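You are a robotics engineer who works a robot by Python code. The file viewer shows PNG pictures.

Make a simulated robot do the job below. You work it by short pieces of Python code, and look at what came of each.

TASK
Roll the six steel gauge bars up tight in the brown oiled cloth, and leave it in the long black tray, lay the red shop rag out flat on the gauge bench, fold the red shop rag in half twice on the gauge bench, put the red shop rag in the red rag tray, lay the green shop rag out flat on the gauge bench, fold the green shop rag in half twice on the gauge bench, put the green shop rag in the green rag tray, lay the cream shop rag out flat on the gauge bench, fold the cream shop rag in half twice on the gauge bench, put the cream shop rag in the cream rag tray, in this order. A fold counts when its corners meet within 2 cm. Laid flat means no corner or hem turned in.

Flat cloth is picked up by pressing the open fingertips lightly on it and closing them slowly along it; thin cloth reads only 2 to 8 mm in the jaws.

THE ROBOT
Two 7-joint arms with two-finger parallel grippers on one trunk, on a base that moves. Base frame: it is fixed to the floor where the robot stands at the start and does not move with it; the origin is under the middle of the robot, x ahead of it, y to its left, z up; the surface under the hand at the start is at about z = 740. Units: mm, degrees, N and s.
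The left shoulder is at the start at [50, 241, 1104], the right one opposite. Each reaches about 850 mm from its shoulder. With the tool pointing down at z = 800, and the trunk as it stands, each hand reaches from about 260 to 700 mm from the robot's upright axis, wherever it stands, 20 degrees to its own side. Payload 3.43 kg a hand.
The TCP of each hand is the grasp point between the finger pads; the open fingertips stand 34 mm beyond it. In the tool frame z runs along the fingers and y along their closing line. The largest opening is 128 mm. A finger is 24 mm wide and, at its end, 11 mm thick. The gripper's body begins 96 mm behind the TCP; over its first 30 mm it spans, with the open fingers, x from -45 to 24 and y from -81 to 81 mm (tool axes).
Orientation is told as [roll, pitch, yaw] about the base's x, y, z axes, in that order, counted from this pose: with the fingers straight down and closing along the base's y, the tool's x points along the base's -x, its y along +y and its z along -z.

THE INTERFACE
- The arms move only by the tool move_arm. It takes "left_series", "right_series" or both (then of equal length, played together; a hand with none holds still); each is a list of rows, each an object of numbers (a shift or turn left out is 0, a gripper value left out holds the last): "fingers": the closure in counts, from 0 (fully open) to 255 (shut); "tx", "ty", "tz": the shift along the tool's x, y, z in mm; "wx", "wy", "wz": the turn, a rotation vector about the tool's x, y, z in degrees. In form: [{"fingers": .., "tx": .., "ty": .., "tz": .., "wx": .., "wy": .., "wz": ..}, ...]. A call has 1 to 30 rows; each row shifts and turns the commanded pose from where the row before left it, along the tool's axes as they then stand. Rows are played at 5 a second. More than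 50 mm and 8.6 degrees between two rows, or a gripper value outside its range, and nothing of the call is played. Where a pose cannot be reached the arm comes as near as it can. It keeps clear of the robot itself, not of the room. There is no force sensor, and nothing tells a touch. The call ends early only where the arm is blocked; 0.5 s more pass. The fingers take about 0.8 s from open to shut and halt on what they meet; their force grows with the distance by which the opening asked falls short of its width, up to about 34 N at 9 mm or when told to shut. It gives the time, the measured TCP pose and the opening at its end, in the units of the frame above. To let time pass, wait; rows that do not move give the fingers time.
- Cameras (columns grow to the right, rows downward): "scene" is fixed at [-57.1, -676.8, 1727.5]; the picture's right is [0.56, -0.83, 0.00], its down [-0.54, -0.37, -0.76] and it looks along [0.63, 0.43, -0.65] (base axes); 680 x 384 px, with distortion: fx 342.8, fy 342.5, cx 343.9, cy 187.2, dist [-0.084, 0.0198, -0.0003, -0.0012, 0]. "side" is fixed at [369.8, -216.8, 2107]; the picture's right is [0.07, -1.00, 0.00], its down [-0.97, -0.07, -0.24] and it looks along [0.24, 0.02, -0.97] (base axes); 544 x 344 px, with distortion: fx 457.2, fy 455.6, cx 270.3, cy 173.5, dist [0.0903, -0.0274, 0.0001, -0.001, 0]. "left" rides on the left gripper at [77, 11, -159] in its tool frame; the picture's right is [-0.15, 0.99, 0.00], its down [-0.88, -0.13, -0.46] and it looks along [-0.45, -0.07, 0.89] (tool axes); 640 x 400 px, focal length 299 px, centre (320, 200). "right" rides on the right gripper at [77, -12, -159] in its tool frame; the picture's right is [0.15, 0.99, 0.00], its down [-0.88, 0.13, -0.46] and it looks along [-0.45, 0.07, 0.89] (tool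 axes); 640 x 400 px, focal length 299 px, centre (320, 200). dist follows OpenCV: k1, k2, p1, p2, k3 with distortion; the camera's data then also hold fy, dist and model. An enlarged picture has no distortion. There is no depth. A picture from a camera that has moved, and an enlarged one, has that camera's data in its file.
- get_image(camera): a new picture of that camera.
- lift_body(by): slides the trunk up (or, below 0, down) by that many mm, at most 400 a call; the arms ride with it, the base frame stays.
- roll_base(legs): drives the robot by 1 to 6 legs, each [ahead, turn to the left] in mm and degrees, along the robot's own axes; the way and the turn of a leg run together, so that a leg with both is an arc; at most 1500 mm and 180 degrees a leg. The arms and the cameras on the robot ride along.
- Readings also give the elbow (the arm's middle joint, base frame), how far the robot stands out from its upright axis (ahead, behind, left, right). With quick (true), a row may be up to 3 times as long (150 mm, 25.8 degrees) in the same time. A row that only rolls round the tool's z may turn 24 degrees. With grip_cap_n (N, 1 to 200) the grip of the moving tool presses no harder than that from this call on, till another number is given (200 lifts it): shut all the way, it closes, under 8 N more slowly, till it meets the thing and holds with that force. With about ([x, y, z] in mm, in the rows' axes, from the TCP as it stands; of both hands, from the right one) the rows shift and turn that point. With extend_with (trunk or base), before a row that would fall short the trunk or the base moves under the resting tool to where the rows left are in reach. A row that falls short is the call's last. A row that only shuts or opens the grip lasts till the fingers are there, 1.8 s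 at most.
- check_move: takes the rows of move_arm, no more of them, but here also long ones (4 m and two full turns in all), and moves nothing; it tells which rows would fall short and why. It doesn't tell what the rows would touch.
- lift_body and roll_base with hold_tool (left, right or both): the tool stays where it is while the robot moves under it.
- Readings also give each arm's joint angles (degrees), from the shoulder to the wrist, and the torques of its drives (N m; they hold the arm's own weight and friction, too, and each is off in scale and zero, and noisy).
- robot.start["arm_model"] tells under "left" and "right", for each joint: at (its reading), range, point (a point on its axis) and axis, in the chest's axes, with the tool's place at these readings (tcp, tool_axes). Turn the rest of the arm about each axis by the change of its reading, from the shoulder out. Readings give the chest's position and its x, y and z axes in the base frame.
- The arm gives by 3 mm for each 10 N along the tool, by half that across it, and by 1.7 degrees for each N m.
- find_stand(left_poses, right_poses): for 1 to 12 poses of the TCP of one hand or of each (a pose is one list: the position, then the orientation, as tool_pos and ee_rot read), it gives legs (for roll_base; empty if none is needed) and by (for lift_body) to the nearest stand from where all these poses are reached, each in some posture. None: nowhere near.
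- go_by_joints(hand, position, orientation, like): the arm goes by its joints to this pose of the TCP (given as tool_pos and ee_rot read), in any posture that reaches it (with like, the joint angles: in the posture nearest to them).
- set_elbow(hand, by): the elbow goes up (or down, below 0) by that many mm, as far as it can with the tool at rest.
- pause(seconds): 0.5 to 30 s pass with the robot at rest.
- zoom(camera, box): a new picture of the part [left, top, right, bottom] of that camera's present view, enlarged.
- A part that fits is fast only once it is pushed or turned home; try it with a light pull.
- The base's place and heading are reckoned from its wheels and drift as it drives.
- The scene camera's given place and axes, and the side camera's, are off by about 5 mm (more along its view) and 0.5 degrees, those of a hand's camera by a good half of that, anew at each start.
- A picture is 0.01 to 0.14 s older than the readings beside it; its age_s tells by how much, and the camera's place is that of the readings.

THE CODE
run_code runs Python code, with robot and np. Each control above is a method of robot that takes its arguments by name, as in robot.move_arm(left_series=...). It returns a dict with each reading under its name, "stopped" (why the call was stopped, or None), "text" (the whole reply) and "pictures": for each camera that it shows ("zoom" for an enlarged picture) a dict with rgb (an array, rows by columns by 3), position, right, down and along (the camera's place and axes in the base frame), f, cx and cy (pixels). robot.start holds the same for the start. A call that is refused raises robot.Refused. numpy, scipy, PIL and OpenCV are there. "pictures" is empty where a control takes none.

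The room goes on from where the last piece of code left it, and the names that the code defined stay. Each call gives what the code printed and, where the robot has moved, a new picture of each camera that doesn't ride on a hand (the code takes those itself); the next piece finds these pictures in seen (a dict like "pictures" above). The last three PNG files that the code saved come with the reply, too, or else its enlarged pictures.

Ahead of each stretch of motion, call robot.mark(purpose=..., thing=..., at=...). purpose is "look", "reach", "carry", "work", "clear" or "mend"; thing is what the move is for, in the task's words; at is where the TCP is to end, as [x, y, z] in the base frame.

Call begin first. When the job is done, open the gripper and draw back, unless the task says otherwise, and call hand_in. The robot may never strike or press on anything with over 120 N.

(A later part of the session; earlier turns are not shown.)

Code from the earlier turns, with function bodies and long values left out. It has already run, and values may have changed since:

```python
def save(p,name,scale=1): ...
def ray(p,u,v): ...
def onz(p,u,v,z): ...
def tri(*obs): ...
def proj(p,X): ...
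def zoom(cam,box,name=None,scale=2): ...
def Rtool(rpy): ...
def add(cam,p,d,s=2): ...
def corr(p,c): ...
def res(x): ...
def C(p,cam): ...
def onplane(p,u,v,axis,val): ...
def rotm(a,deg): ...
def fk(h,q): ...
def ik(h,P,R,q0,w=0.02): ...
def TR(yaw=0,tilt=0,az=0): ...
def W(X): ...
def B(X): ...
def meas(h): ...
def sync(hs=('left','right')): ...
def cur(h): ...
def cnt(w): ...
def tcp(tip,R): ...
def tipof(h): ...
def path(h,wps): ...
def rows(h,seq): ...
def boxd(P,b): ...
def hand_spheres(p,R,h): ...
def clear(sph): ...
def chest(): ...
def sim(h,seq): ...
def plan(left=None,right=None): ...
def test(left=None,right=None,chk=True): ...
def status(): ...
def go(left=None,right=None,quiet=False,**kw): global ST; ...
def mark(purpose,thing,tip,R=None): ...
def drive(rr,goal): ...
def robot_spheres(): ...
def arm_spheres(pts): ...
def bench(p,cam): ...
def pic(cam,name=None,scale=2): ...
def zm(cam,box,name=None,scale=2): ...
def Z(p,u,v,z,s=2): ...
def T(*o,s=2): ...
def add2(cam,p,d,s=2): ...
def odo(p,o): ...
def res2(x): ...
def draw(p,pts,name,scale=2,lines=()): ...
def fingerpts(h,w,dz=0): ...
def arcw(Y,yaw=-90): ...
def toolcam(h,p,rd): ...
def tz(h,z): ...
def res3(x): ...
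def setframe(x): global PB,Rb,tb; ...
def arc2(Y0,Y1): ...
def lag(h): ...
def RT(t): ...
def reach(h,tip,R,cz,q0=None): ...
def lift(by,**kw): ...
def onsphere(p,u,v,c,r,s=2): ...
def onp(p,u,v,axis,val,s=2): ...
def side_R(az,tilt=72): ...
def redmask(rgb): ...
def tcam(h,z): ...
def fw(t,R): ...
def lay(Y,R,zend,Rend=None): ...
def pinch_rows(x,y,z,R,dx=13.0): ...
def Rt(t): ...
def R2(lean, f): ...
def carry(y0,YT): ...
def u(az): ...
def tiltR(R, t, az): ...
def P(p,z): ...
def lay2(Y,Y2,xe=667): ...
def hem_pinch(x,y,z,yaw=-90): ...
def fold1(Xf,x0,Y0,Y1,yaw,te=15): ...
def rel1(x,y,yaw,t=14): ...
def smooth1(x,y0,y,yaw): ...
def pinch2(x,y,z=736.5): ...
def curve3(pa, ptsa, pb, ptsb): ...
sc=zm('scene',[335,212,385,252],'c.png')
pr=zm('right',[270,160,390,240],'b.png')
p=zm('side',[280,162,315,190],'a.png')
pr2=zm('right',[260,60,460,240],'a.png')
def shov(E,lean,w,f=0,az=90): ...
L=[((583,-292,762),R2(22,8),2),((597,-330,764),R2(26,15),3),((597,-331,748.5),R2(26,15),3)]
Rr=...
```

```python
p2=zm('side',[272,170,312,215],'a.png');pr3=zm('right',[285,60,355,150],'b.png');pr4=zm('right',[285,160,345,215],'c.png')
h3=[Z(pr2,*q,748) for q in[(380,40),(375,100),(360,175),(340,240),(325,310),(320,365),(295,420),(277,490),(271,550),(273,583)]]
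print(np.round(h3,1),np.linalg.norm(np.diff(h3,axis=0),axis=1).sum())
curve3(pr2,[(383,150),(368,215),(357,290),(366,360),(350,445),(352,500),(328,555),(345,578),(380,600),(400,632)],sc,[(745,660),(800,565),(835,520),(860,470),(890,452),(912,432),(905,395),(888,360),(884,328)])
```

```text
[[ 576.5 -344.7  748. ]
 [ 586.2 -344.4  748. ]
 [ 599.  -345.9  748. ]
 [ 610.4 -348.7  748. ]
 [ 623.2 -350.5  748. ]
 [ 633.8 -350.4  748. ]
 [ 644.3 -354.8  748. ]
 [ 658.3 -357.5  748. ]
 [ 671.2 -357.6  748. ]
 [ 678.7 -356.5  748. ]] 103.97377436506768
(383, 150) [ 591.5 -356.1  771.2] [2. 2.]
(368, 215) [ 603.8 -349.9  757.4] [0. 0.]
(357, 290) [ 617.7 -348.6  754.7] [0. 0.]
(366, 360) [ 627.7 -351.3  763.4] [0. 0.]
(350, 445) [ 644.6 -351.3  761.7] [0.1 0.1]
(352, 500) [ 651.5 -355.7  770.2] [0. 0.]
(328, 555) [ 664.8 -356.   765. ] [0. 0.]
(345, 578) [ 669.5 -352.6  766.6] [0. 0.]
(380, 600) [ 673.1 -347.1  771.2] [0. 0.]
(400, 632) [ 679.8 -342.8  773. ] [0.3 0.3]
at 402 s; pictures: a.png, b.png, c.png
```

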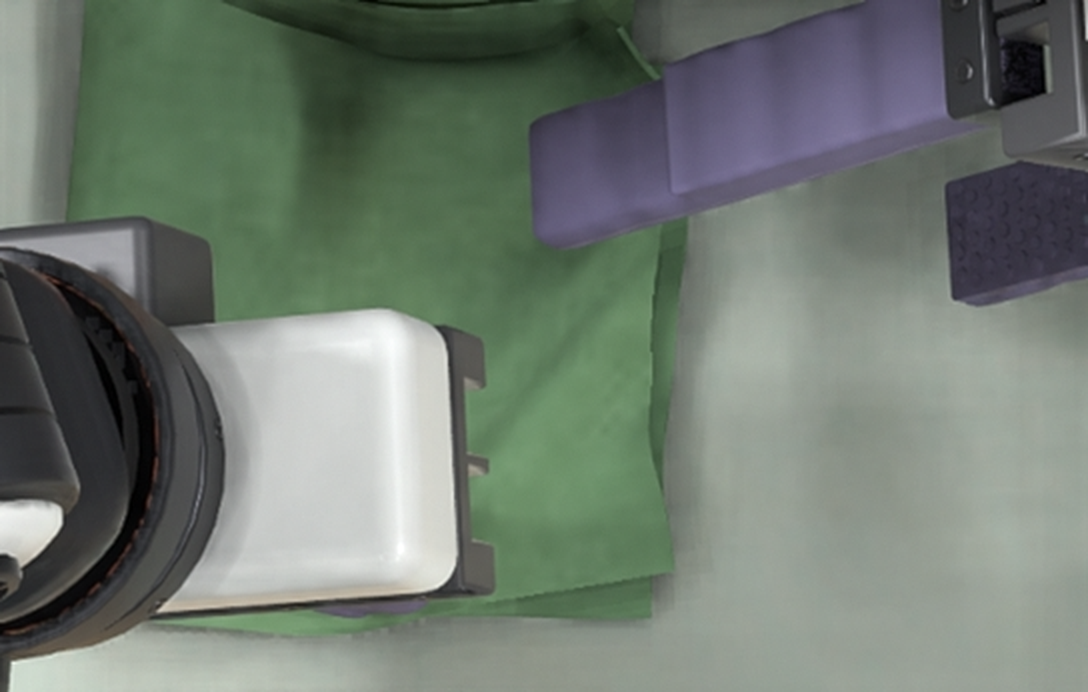

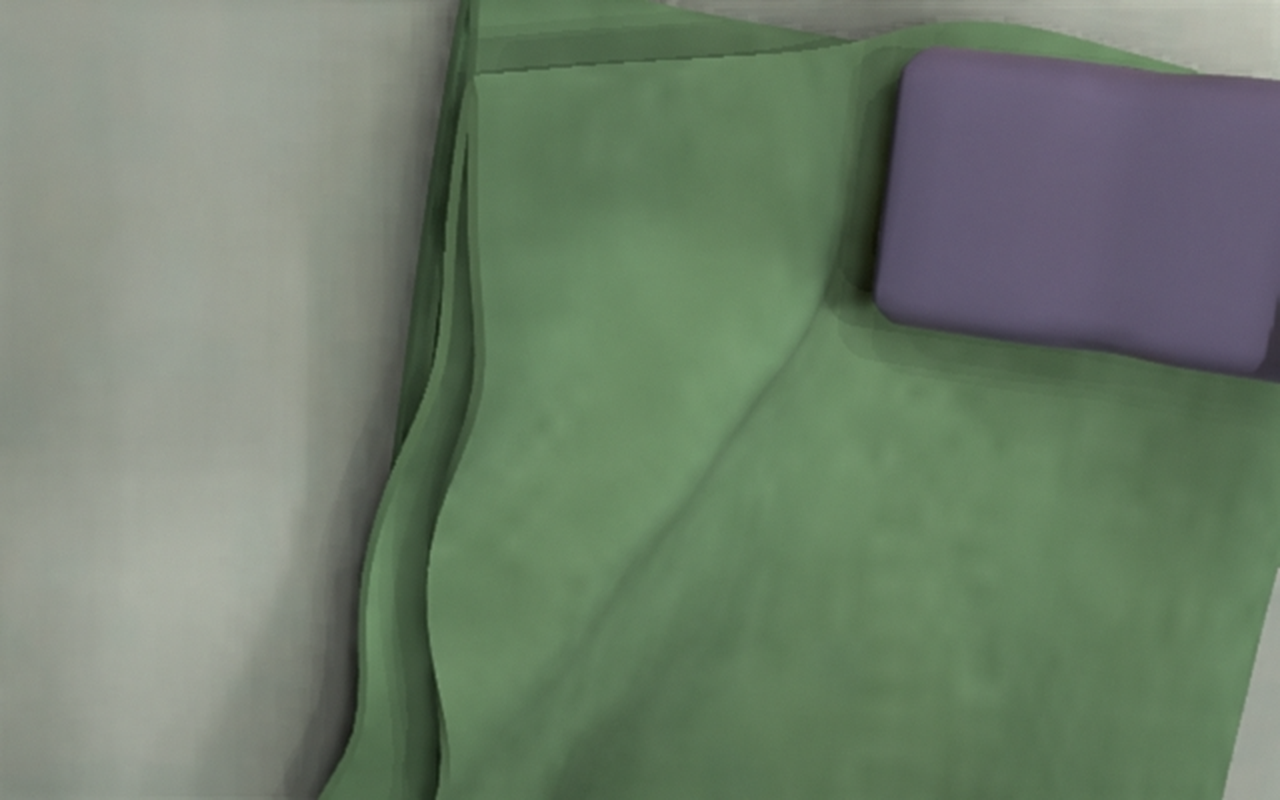

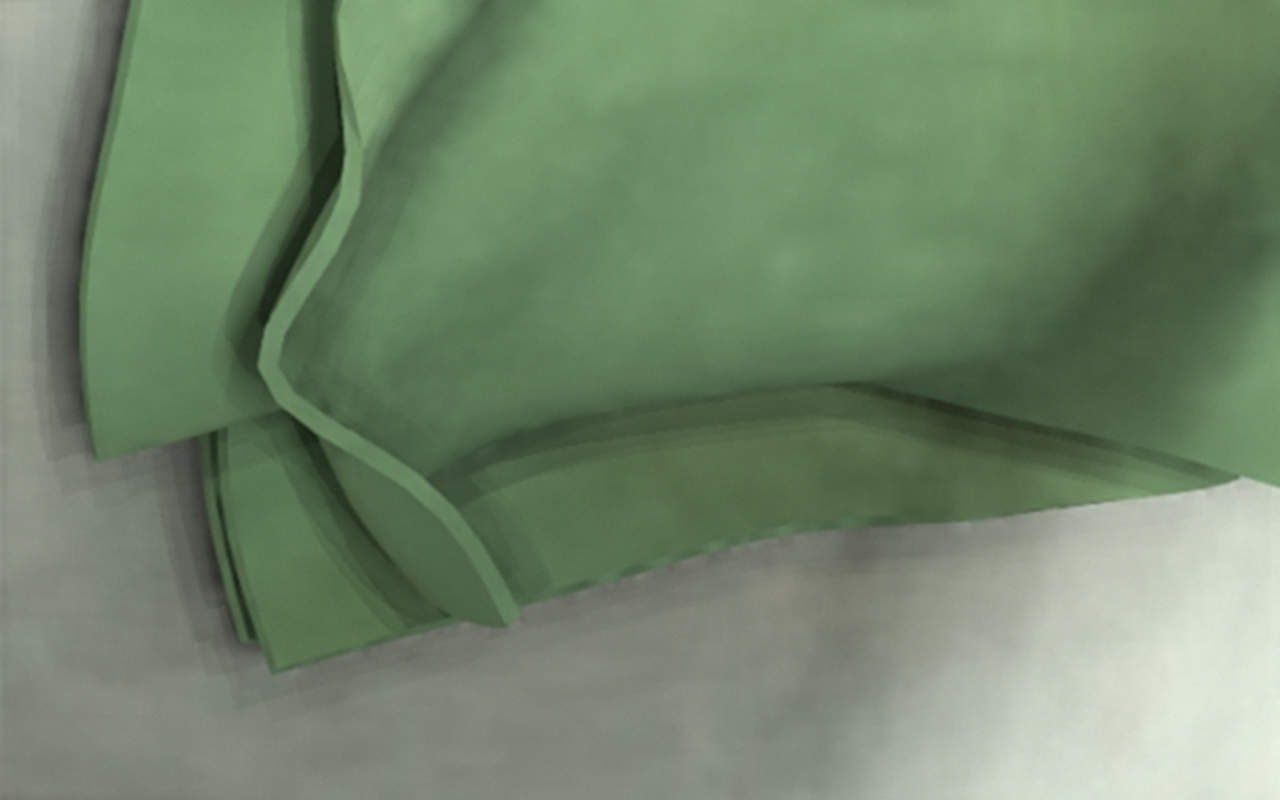

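```python
mark('mend','green shop rag',(641,-345,751),R2(-42,0))
Rr=[(*shov((640,-385,760),33,90),4,90),(*shov((641,-368,744),30,90),4),(*shov((641,-349,742.5),30,90),3),(*shov((641,-346,751),40,90),2)]
test(L,Rr,chk=False)
go(L,Rr)
p=zm('side',[255,160,315,215],'a.png');pr=zm('right',[160,60,400,260],'b.png');sc=zm('scene',[335,212,385,252],'c.png')
```

```text
sim left ik err 0.0 clearance (82, 'bench', 13, 7) q end [ 49.  18. -79.  99.  43. -63.  75.] j4 99.0 102.0 |j6| 71.0 |j7| 76.0
 sim right ik err 0.0 clearance (45, 'shelf', 8, 0) q end [  42.   37.  -54.   88.  -93.   67. -149.] j4 88.0 92.0 |j6| 71.0 |j7| 149.0
  left 13 rows, max step 17.7 mm 2.7 deg
  right 13 rows, max step 8.2 mm 5.0 deg
  hand-hand gap (37, 9)
t 405.1
left tip [ 597.5 -331.1  749.9] err [ 0.6 -0.3  1.5] 0.5deg w 0.2 elbow [447.  75. 985.] q [ 48.  18. -79.  98.  43. -64.  75.]
right tip [ 641.9 -311.6  781.2] err [ 0.8 -0.   1.3] 0.3deg w 89.5 elbow [ 394. -656.  998.] q [  42.   37.  -54.   88.  -93.   67. -148.]
at 405 s; pictures: scene, side, a.png, b.png, c.png
```

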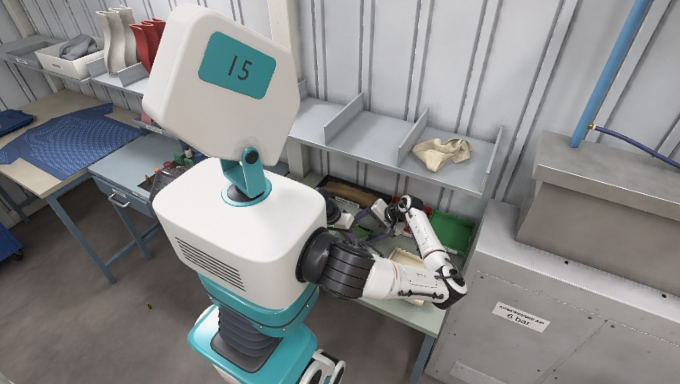

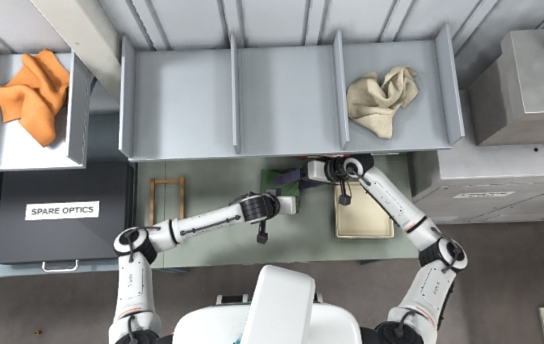

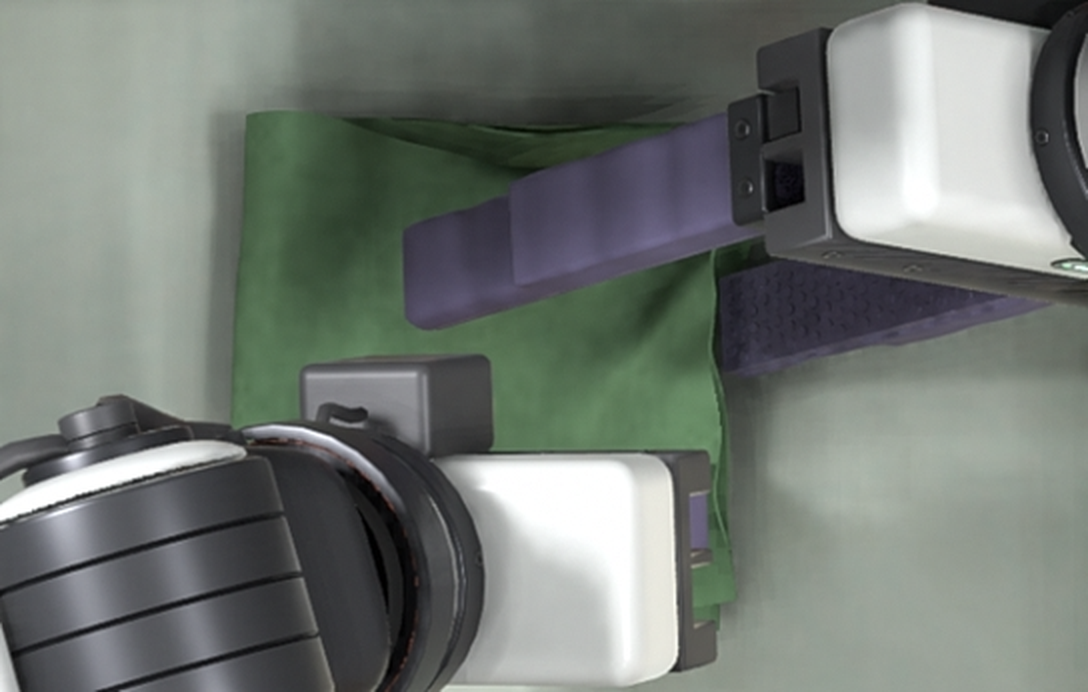

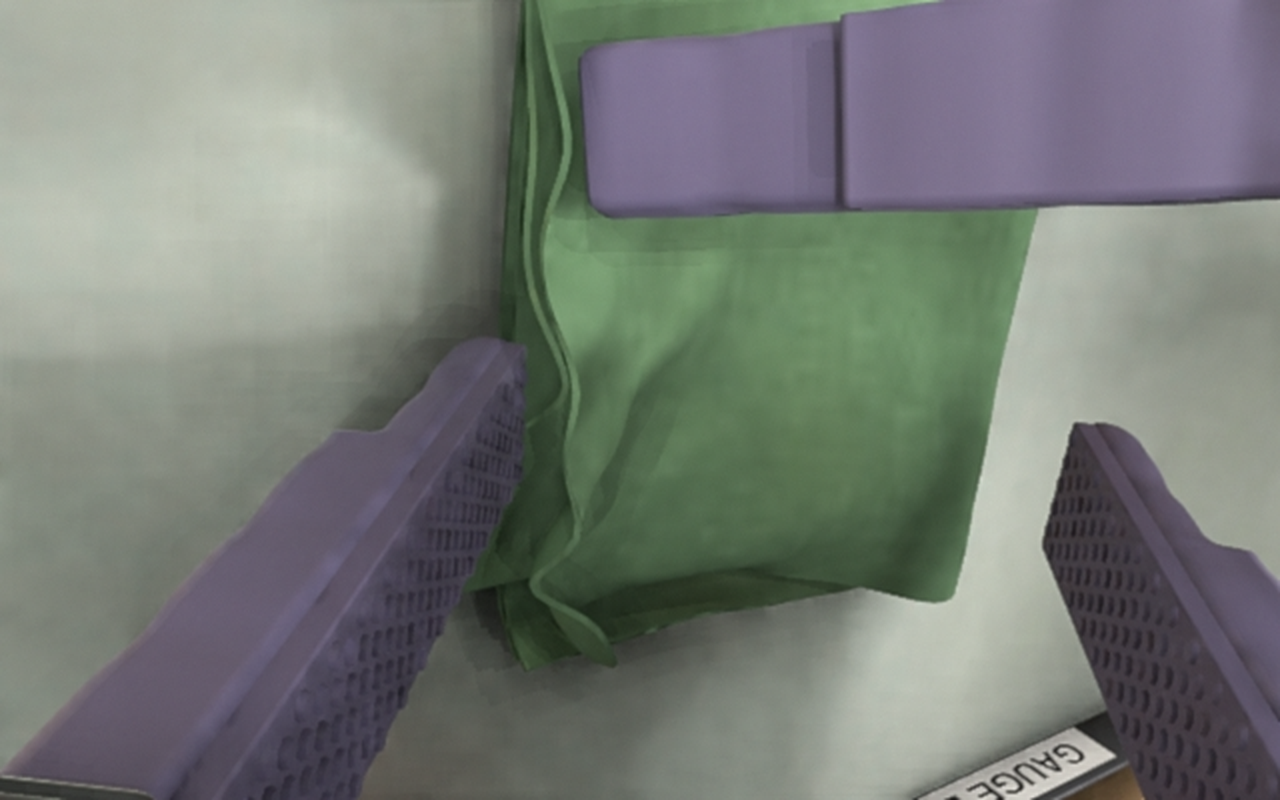

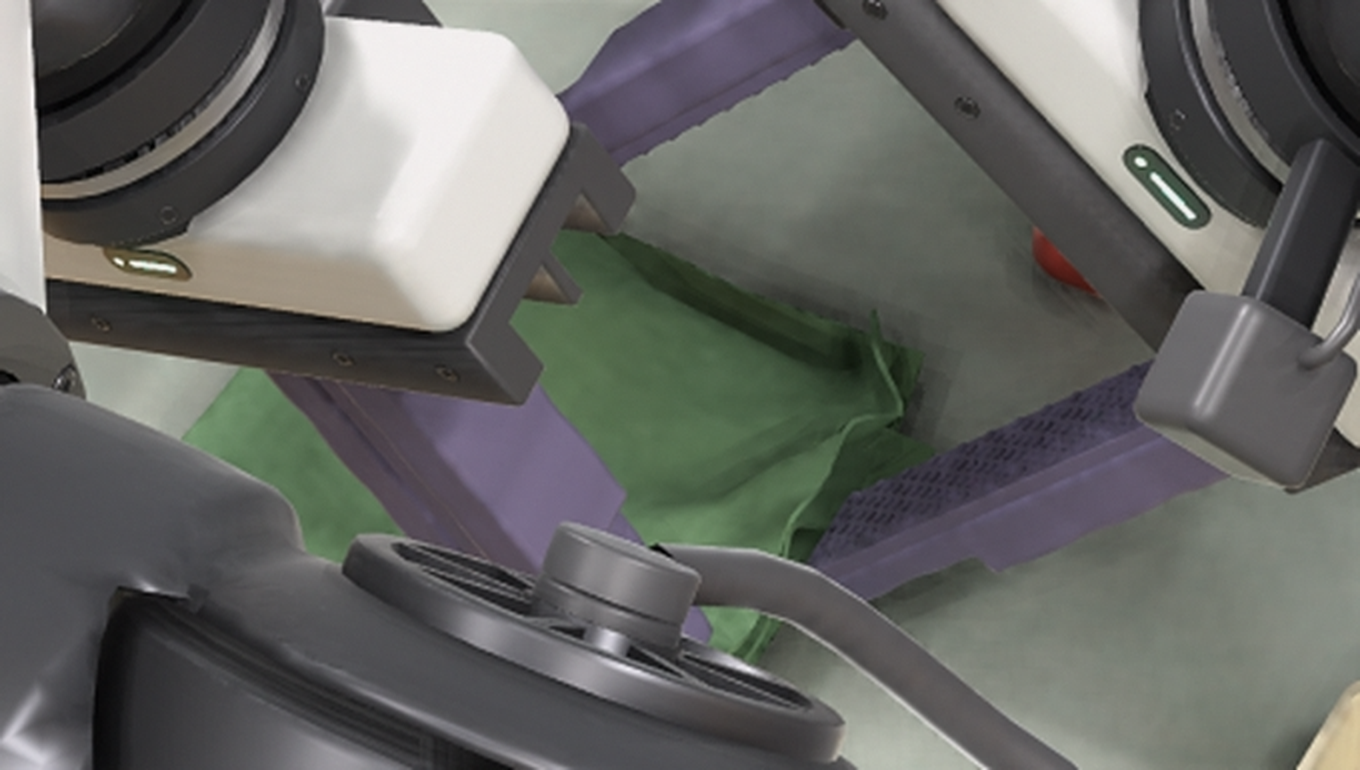

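```python
pl=zm('left',[240,120,360,240],'a.png');pr2=zm('right',[230,60,310,240],'b.png');p2=zm('side',[285,175,310,212],'c.png')
curve3(p,[(716,360),(724,385),(728,420),(731,470),(733,510)],pr,[(526,20),(533,120),(530,200),(527,260),(535,305),(555,350),(563,385),(558,407),(527,425)])
```

```text
(716, 360) [ 631.  -345.1  763.9] [0.1 0.1]
(724, 385) [ 625.1 -346.8  762.7] [0. 0.]
(728, 420) [ 617.4 -347.6  758.1] [0.1 0.1]
(731, 470) [ 605.  -347.7  757.4] [0.1 0.1]
(733, 510) [ 595.3 -347.7  757.4] [0. 0.]
at 405 s; pictures: a.png, b.png, c.png
```

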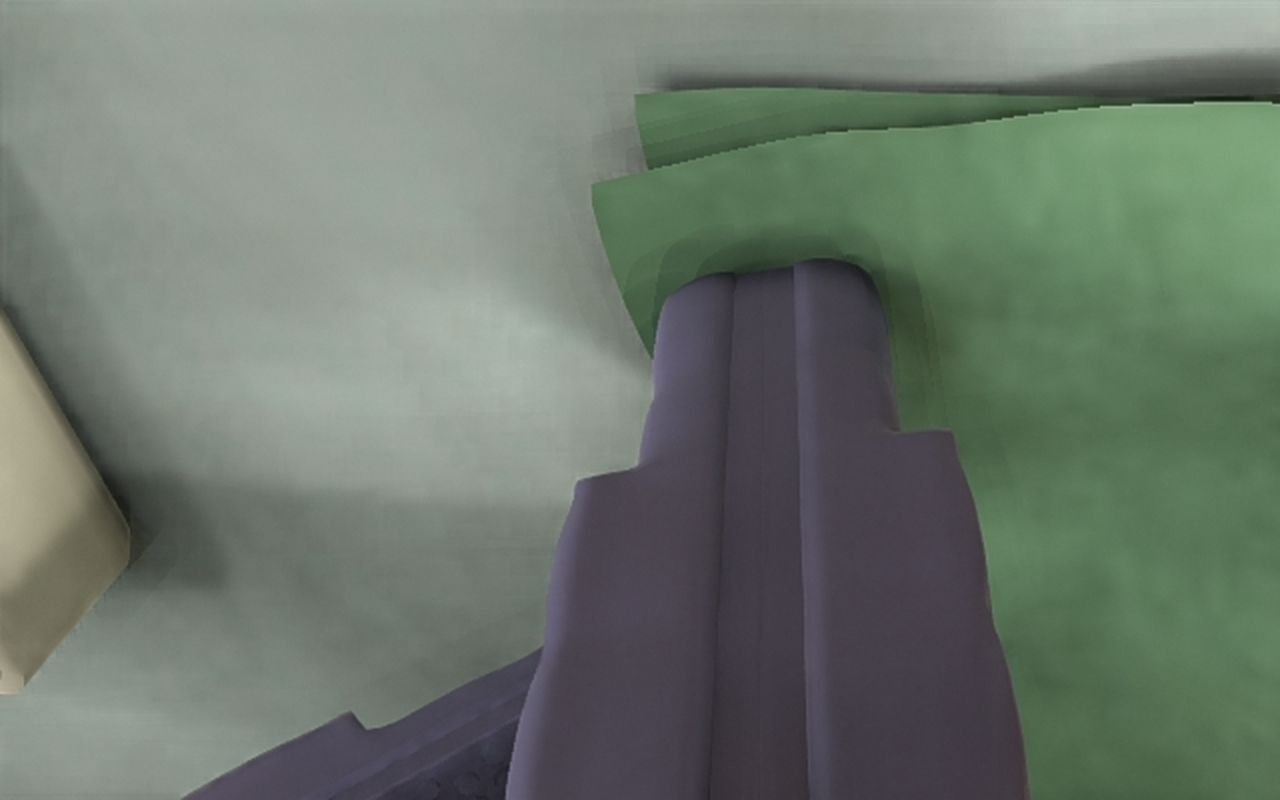

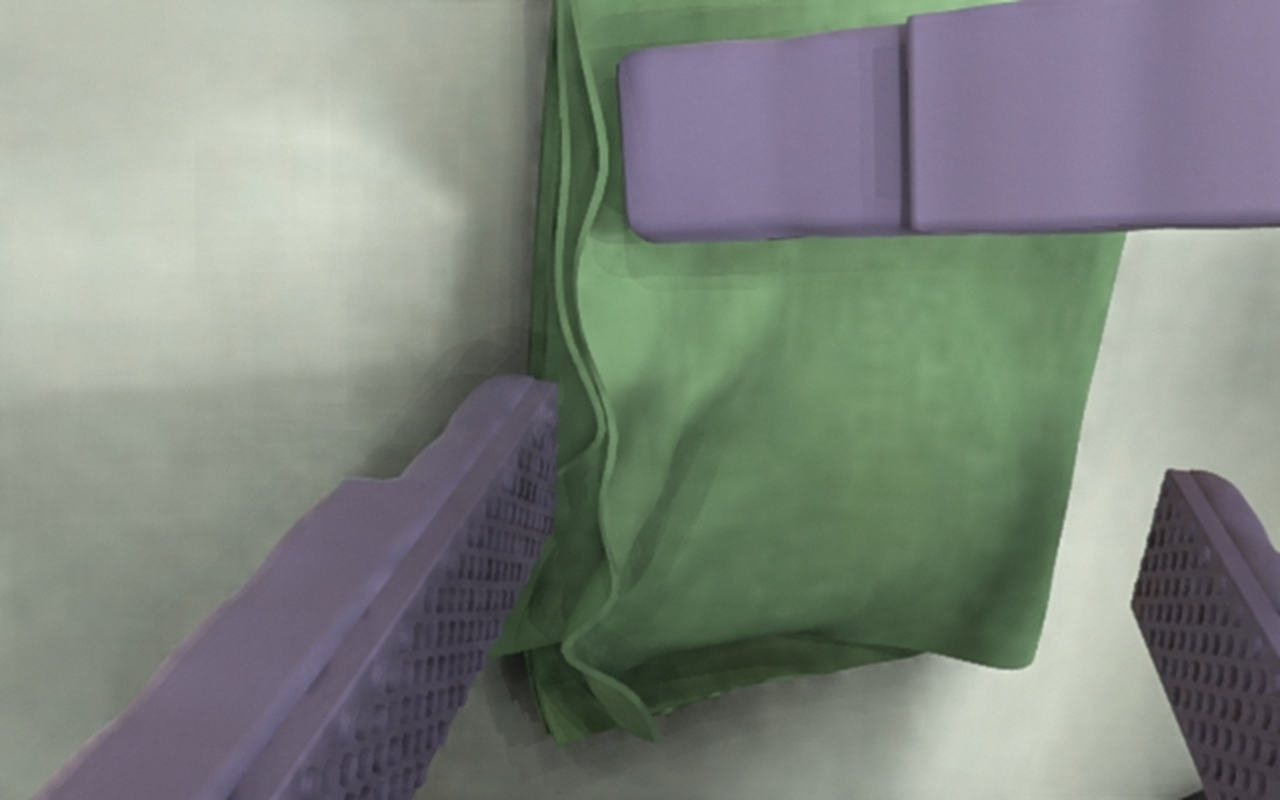

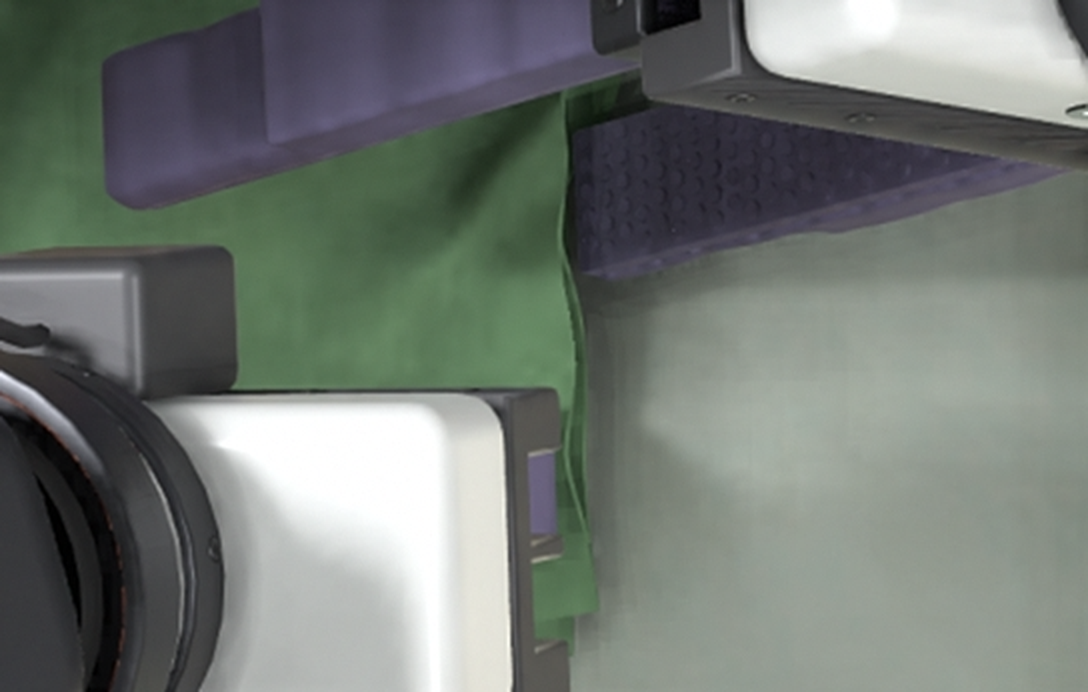

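```python
Rr=[(*shov((637,-352,750),40,90),1),(*shov((626,-352,750),40,90),2),(*shov((626,-338,751.5),44,90),2),(*shov((634,-326,754),52,90,az=86),3),(*shov((650,-321,755.5),56,90,az=84),3)]
test(None,Rr,chk=False)
go(None,Rr)
p=zm('side',[255,160,315,215],'a.png');pr=zm('right',[160,60,400,260],'b.png');sc=zm('scene',[335,212,385,252],'c.png')
```

```text
sim right ik err 0.0 clearance (31, 'crm', 12, 10) q end [  33.   37.  -46.   85.  -80.   58. -160.] j4 85.0 92.0 |j6| 66.0 |j7| 160.0
  right 11 rows, max step 7.3 mm 3.0 deg
  hand-hand gap (32, 2)
t 407.7
left tip [ 597.5 -331.1  749.9] err [ 0.6 -0.3  1.5] 0.5deg w 0.2 elbow [447.  73. 985.] q [ 48.  18. -79.  98.  43. -64.  75.]
right tip [ 654.3 -294.   794.2] err [1.7 2.  1.4] 0.3deg w 89.5 elbow [ 369. -657.  975.] q [  33.   37.  -47.   85.  -81.   58. -160.]
at 408 s; pictures: scene, side, a.png, b.png, c.png
```

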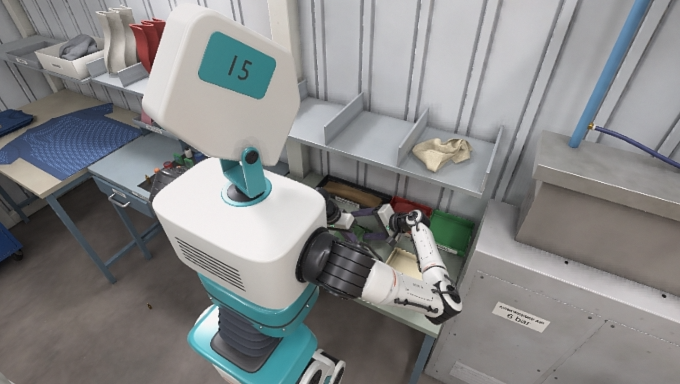

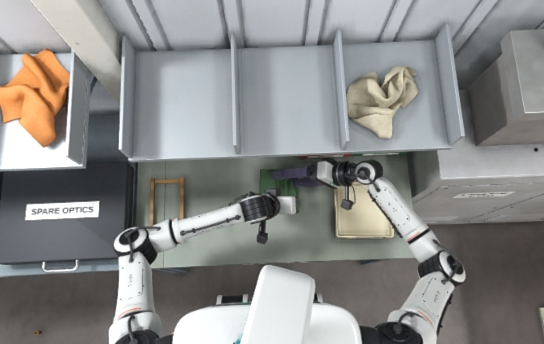

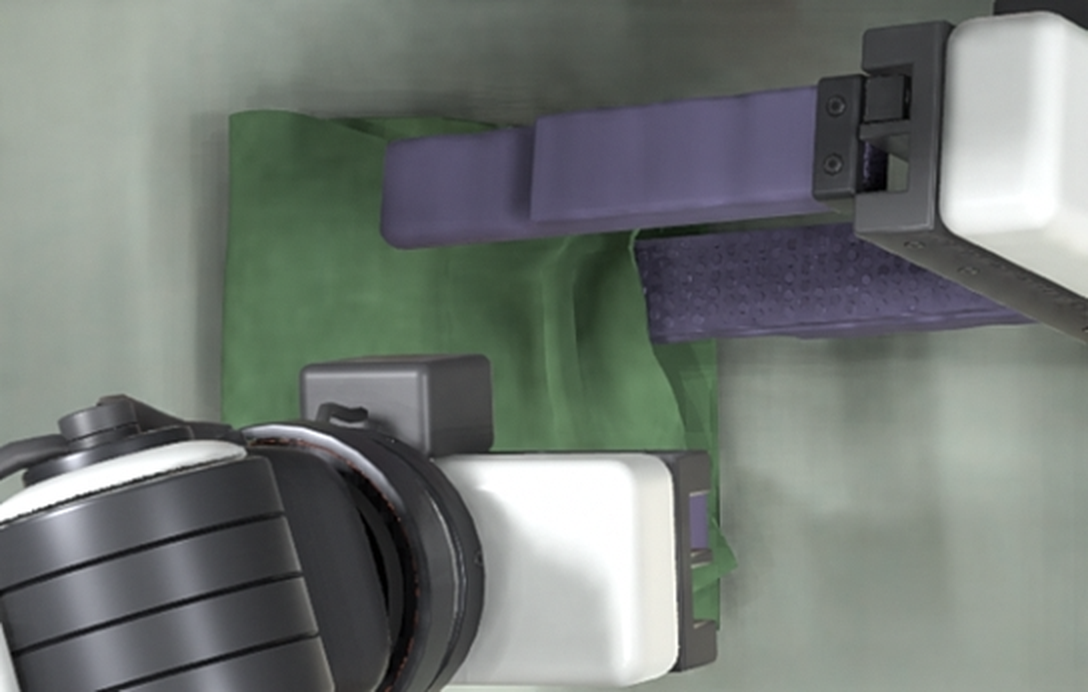

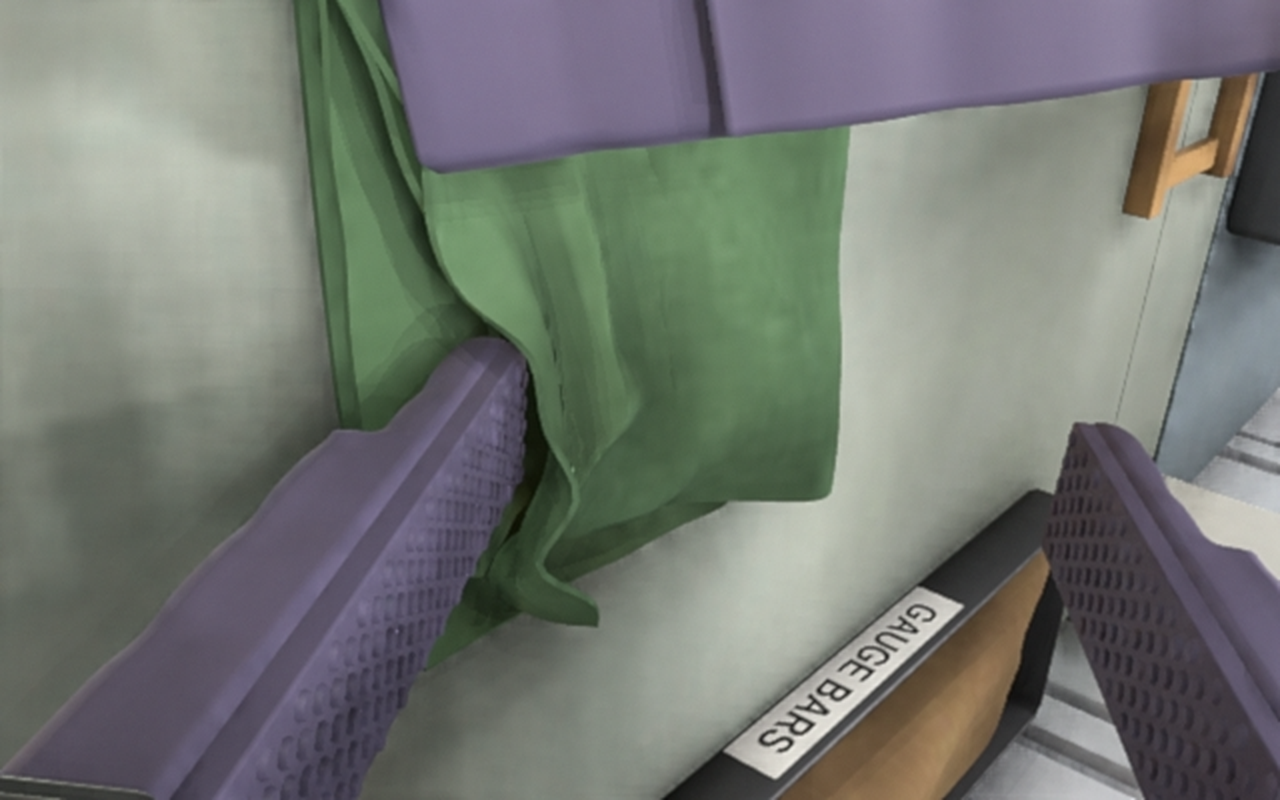

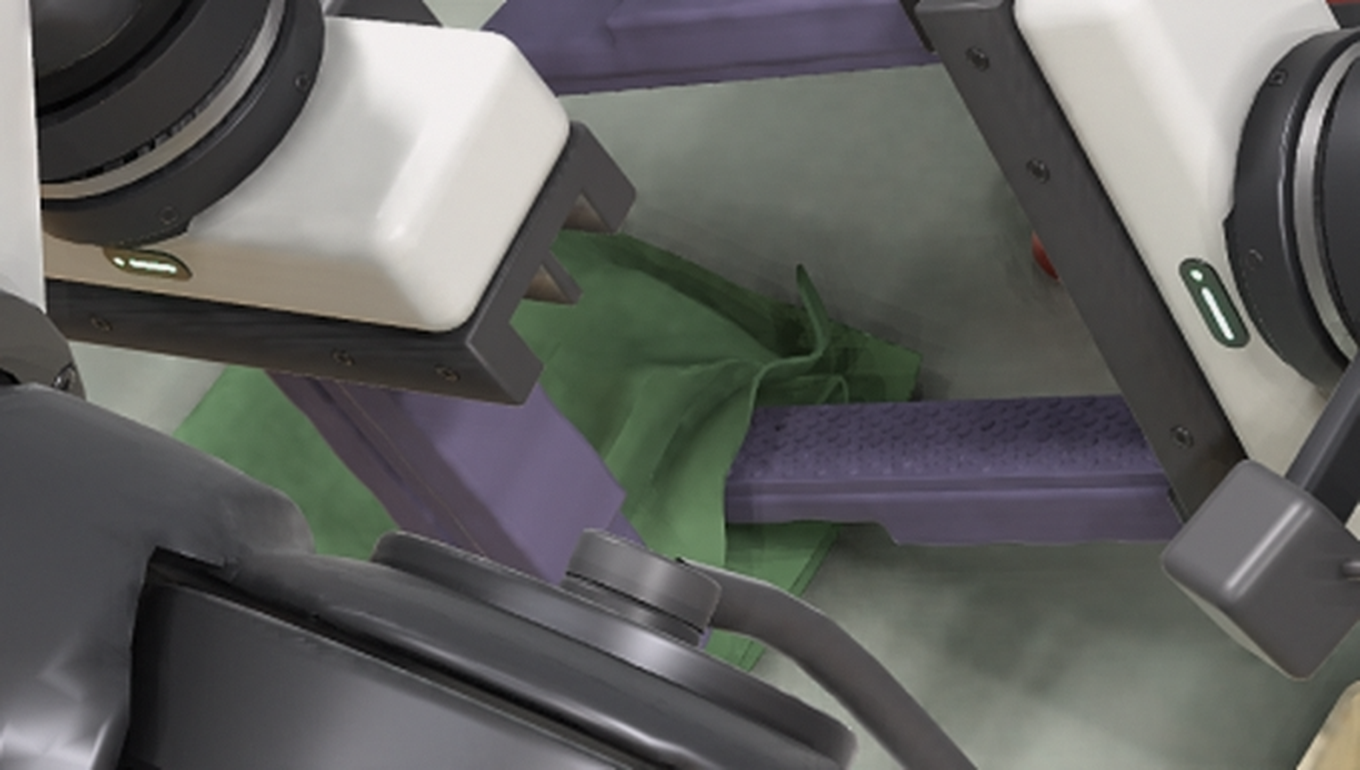

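```python
Rr=[(*shov((648,-338,757),52,90,az=86),2),(*shov((644,-366,760),46,80),3,80),(*shov((645,-405,792),36,70),3,70)]
L=[(None,None,4),((597,-331,765),R2(22,15),2,20),((604,-332,780),R2(12,15),3,42)]
test(L,Rr)
go(L,Rr)
p=zm('side',[255,160,315,215],'a.png');pr=zm('right',[260,60,460,260],'b.png');pl=zm('left',[220,60,420,260],'c.png')
```

```text
sim left ik err 0.0 clearance (80, 'shelf', 8, 8) q end [ 56.   7. -80.  94.  44. -83.  81.] j4 94.0 99.0 |j6| 83.0 |j7| 81.0
 sim right ik err 0.0 clearance (32, 'shelf', 29, 7) q end [  45.   45.  -52.   91.  -90.   73. -150.] j4 85.0 91.0 |j6| 73.0 |j7| 159.0
  left 9 rows, max step 10.3 mm 3.3 deg
  right 9 rows, max step 18.4 mm 3.3 deg
  hand-hand gap (49, 8)
   every row is in reach
t 410.0
left tip [ 604.5 -332.3  780.7] err [ 0.5 -0.6  0.7] 0.6deg w 41.9 elbow [ 483.   16. 1014.] q [ 57.   7. -81.  94.  44. -83.  81.]
right tip [ 645.  -373.8  814.3] err [-0.2  2.9  1.8] 0.4deg w 69.5 elbow [ 389. -689. 1028.] q [  45.   45.  -52.   91.  -90.   73. -149.]
at 410 s; pictures: scene, side, a.png, b.png, c.png
```

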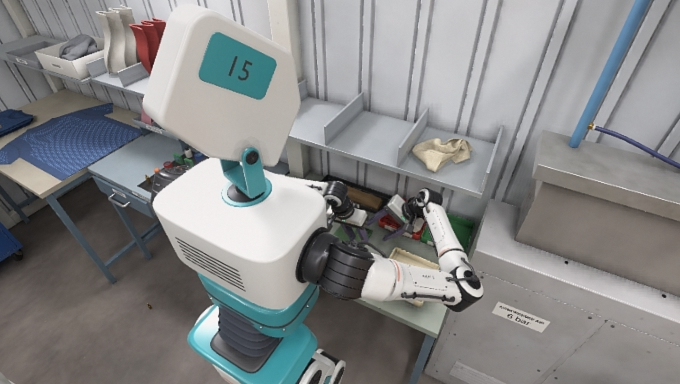

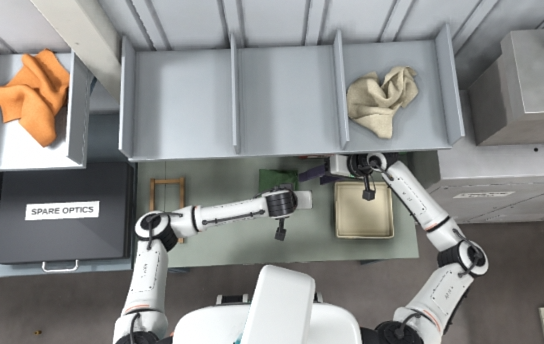

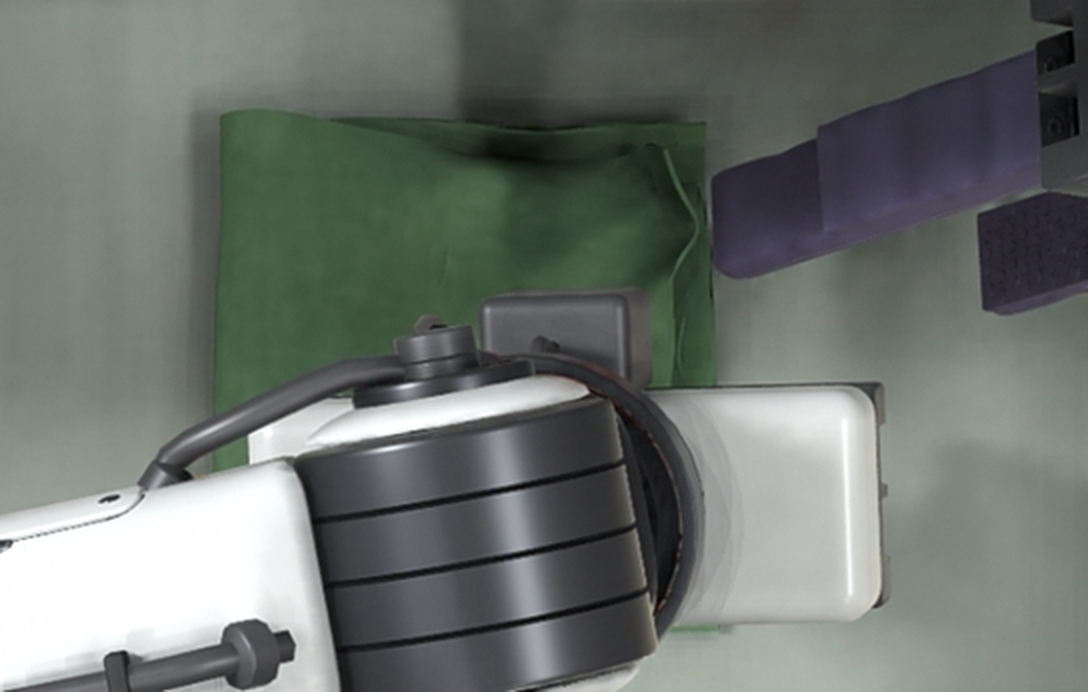

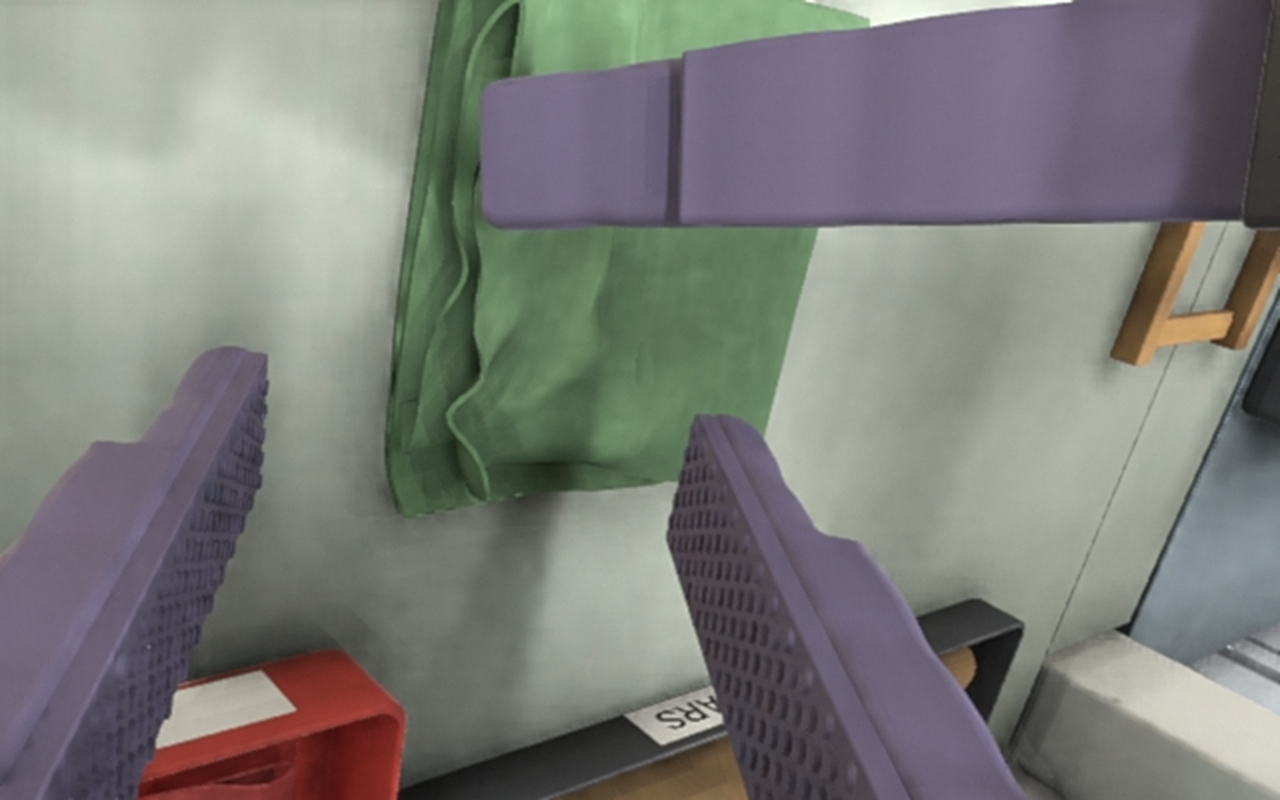

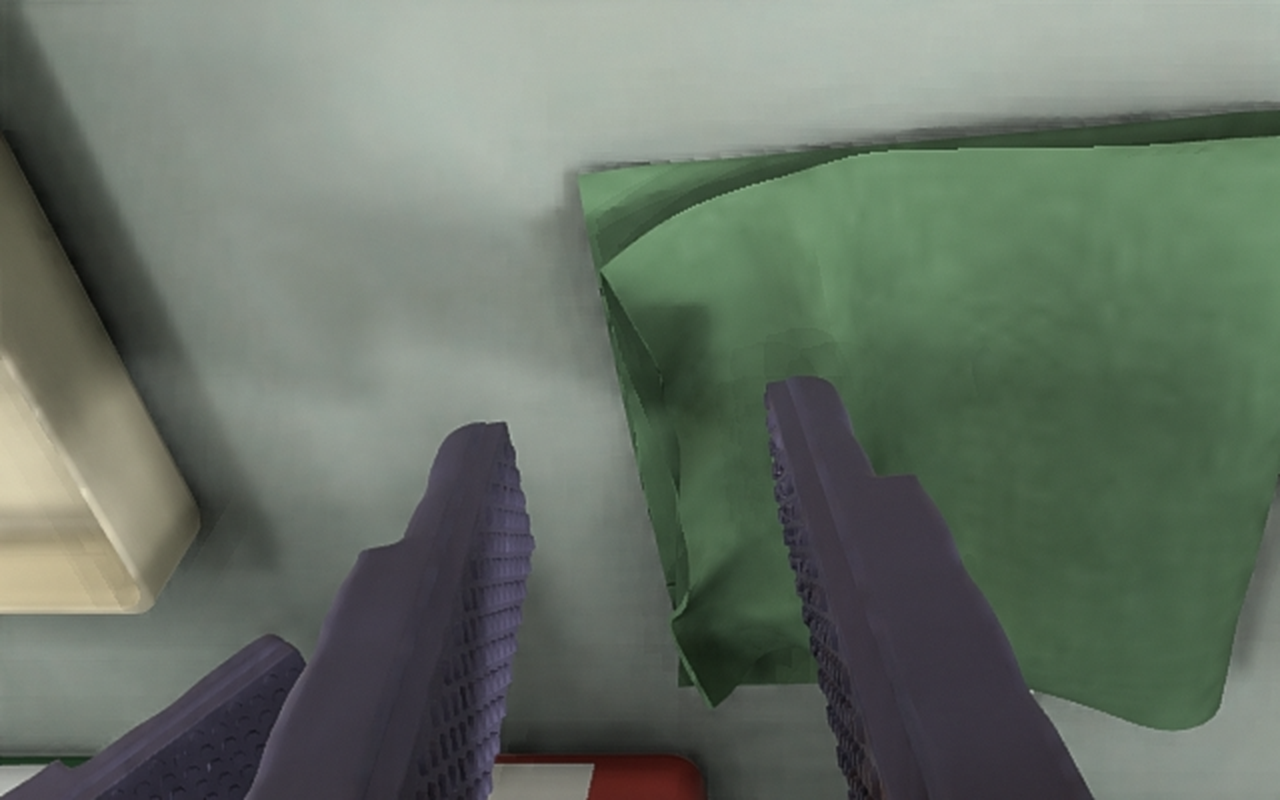

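```python
curve3(p,[(678,385),(680,350),(685,320)],pr,[(455,200),(462,250),(465,275),(450,305),(435,340),(425,380)])
L=[((614,-333,760),R2(10,15),3,42),((614,-333,751.3),R2(10,15),2),(None,None,1,36),((614,-314,750.5),R2(10,15),6,[29,22,15,8,0,0]),(None,None,1),((612,-305,776),R2(4,18),4)]
test(L,None)
mark('mend','green shop rag',(612,-305,776),R2(4,18))
go(L,None)
p=zm('side',[255,160,315,215],'a.png');pr=zm('right',[260,60,460,260],'b.png');pl=zm('left',[220,60,420,260],'c.png')
```

```text
(678, 385) [ 628.  -336.3  751.1] [0. 0.]
(680, 350) [ 635.9 -337.1  754.7] [0. 0.]
(685, 320) [ 643.7 -338.8  752.8] [0. 0.]
 sim left ik err 0.0 clearance (81, 'shelf', 8, 0) q end [ 58.   6. -83.  93.  41. -88.  84.] j4 88.0 93.0 |j6| 88.0 |j7| 84.0
  left 17 rows, max step 9.0 mm 1.7 deg
  hand-hand gap (50, 0)
   every row is in reach
t 414.3
left tip [ 611.6 -305.5  776.9] err [-0.4 -0.7  0.9] 0.4deg w 1.7 elbow [ 487.   10. 1022.] q [ 59.   6. -84.  93.  42. -89.  84.]
right tip [ 644.9 -373.6  813.9] err [-0.3  3.   1.4] 0.4deg w 69.5 elbow [ 389. -689. 1028.] q [  45.   45.  -52.   91.  -90.   73. -149.]
at 414 s; pictures: scene, side, a.png, b.png, c.png
```

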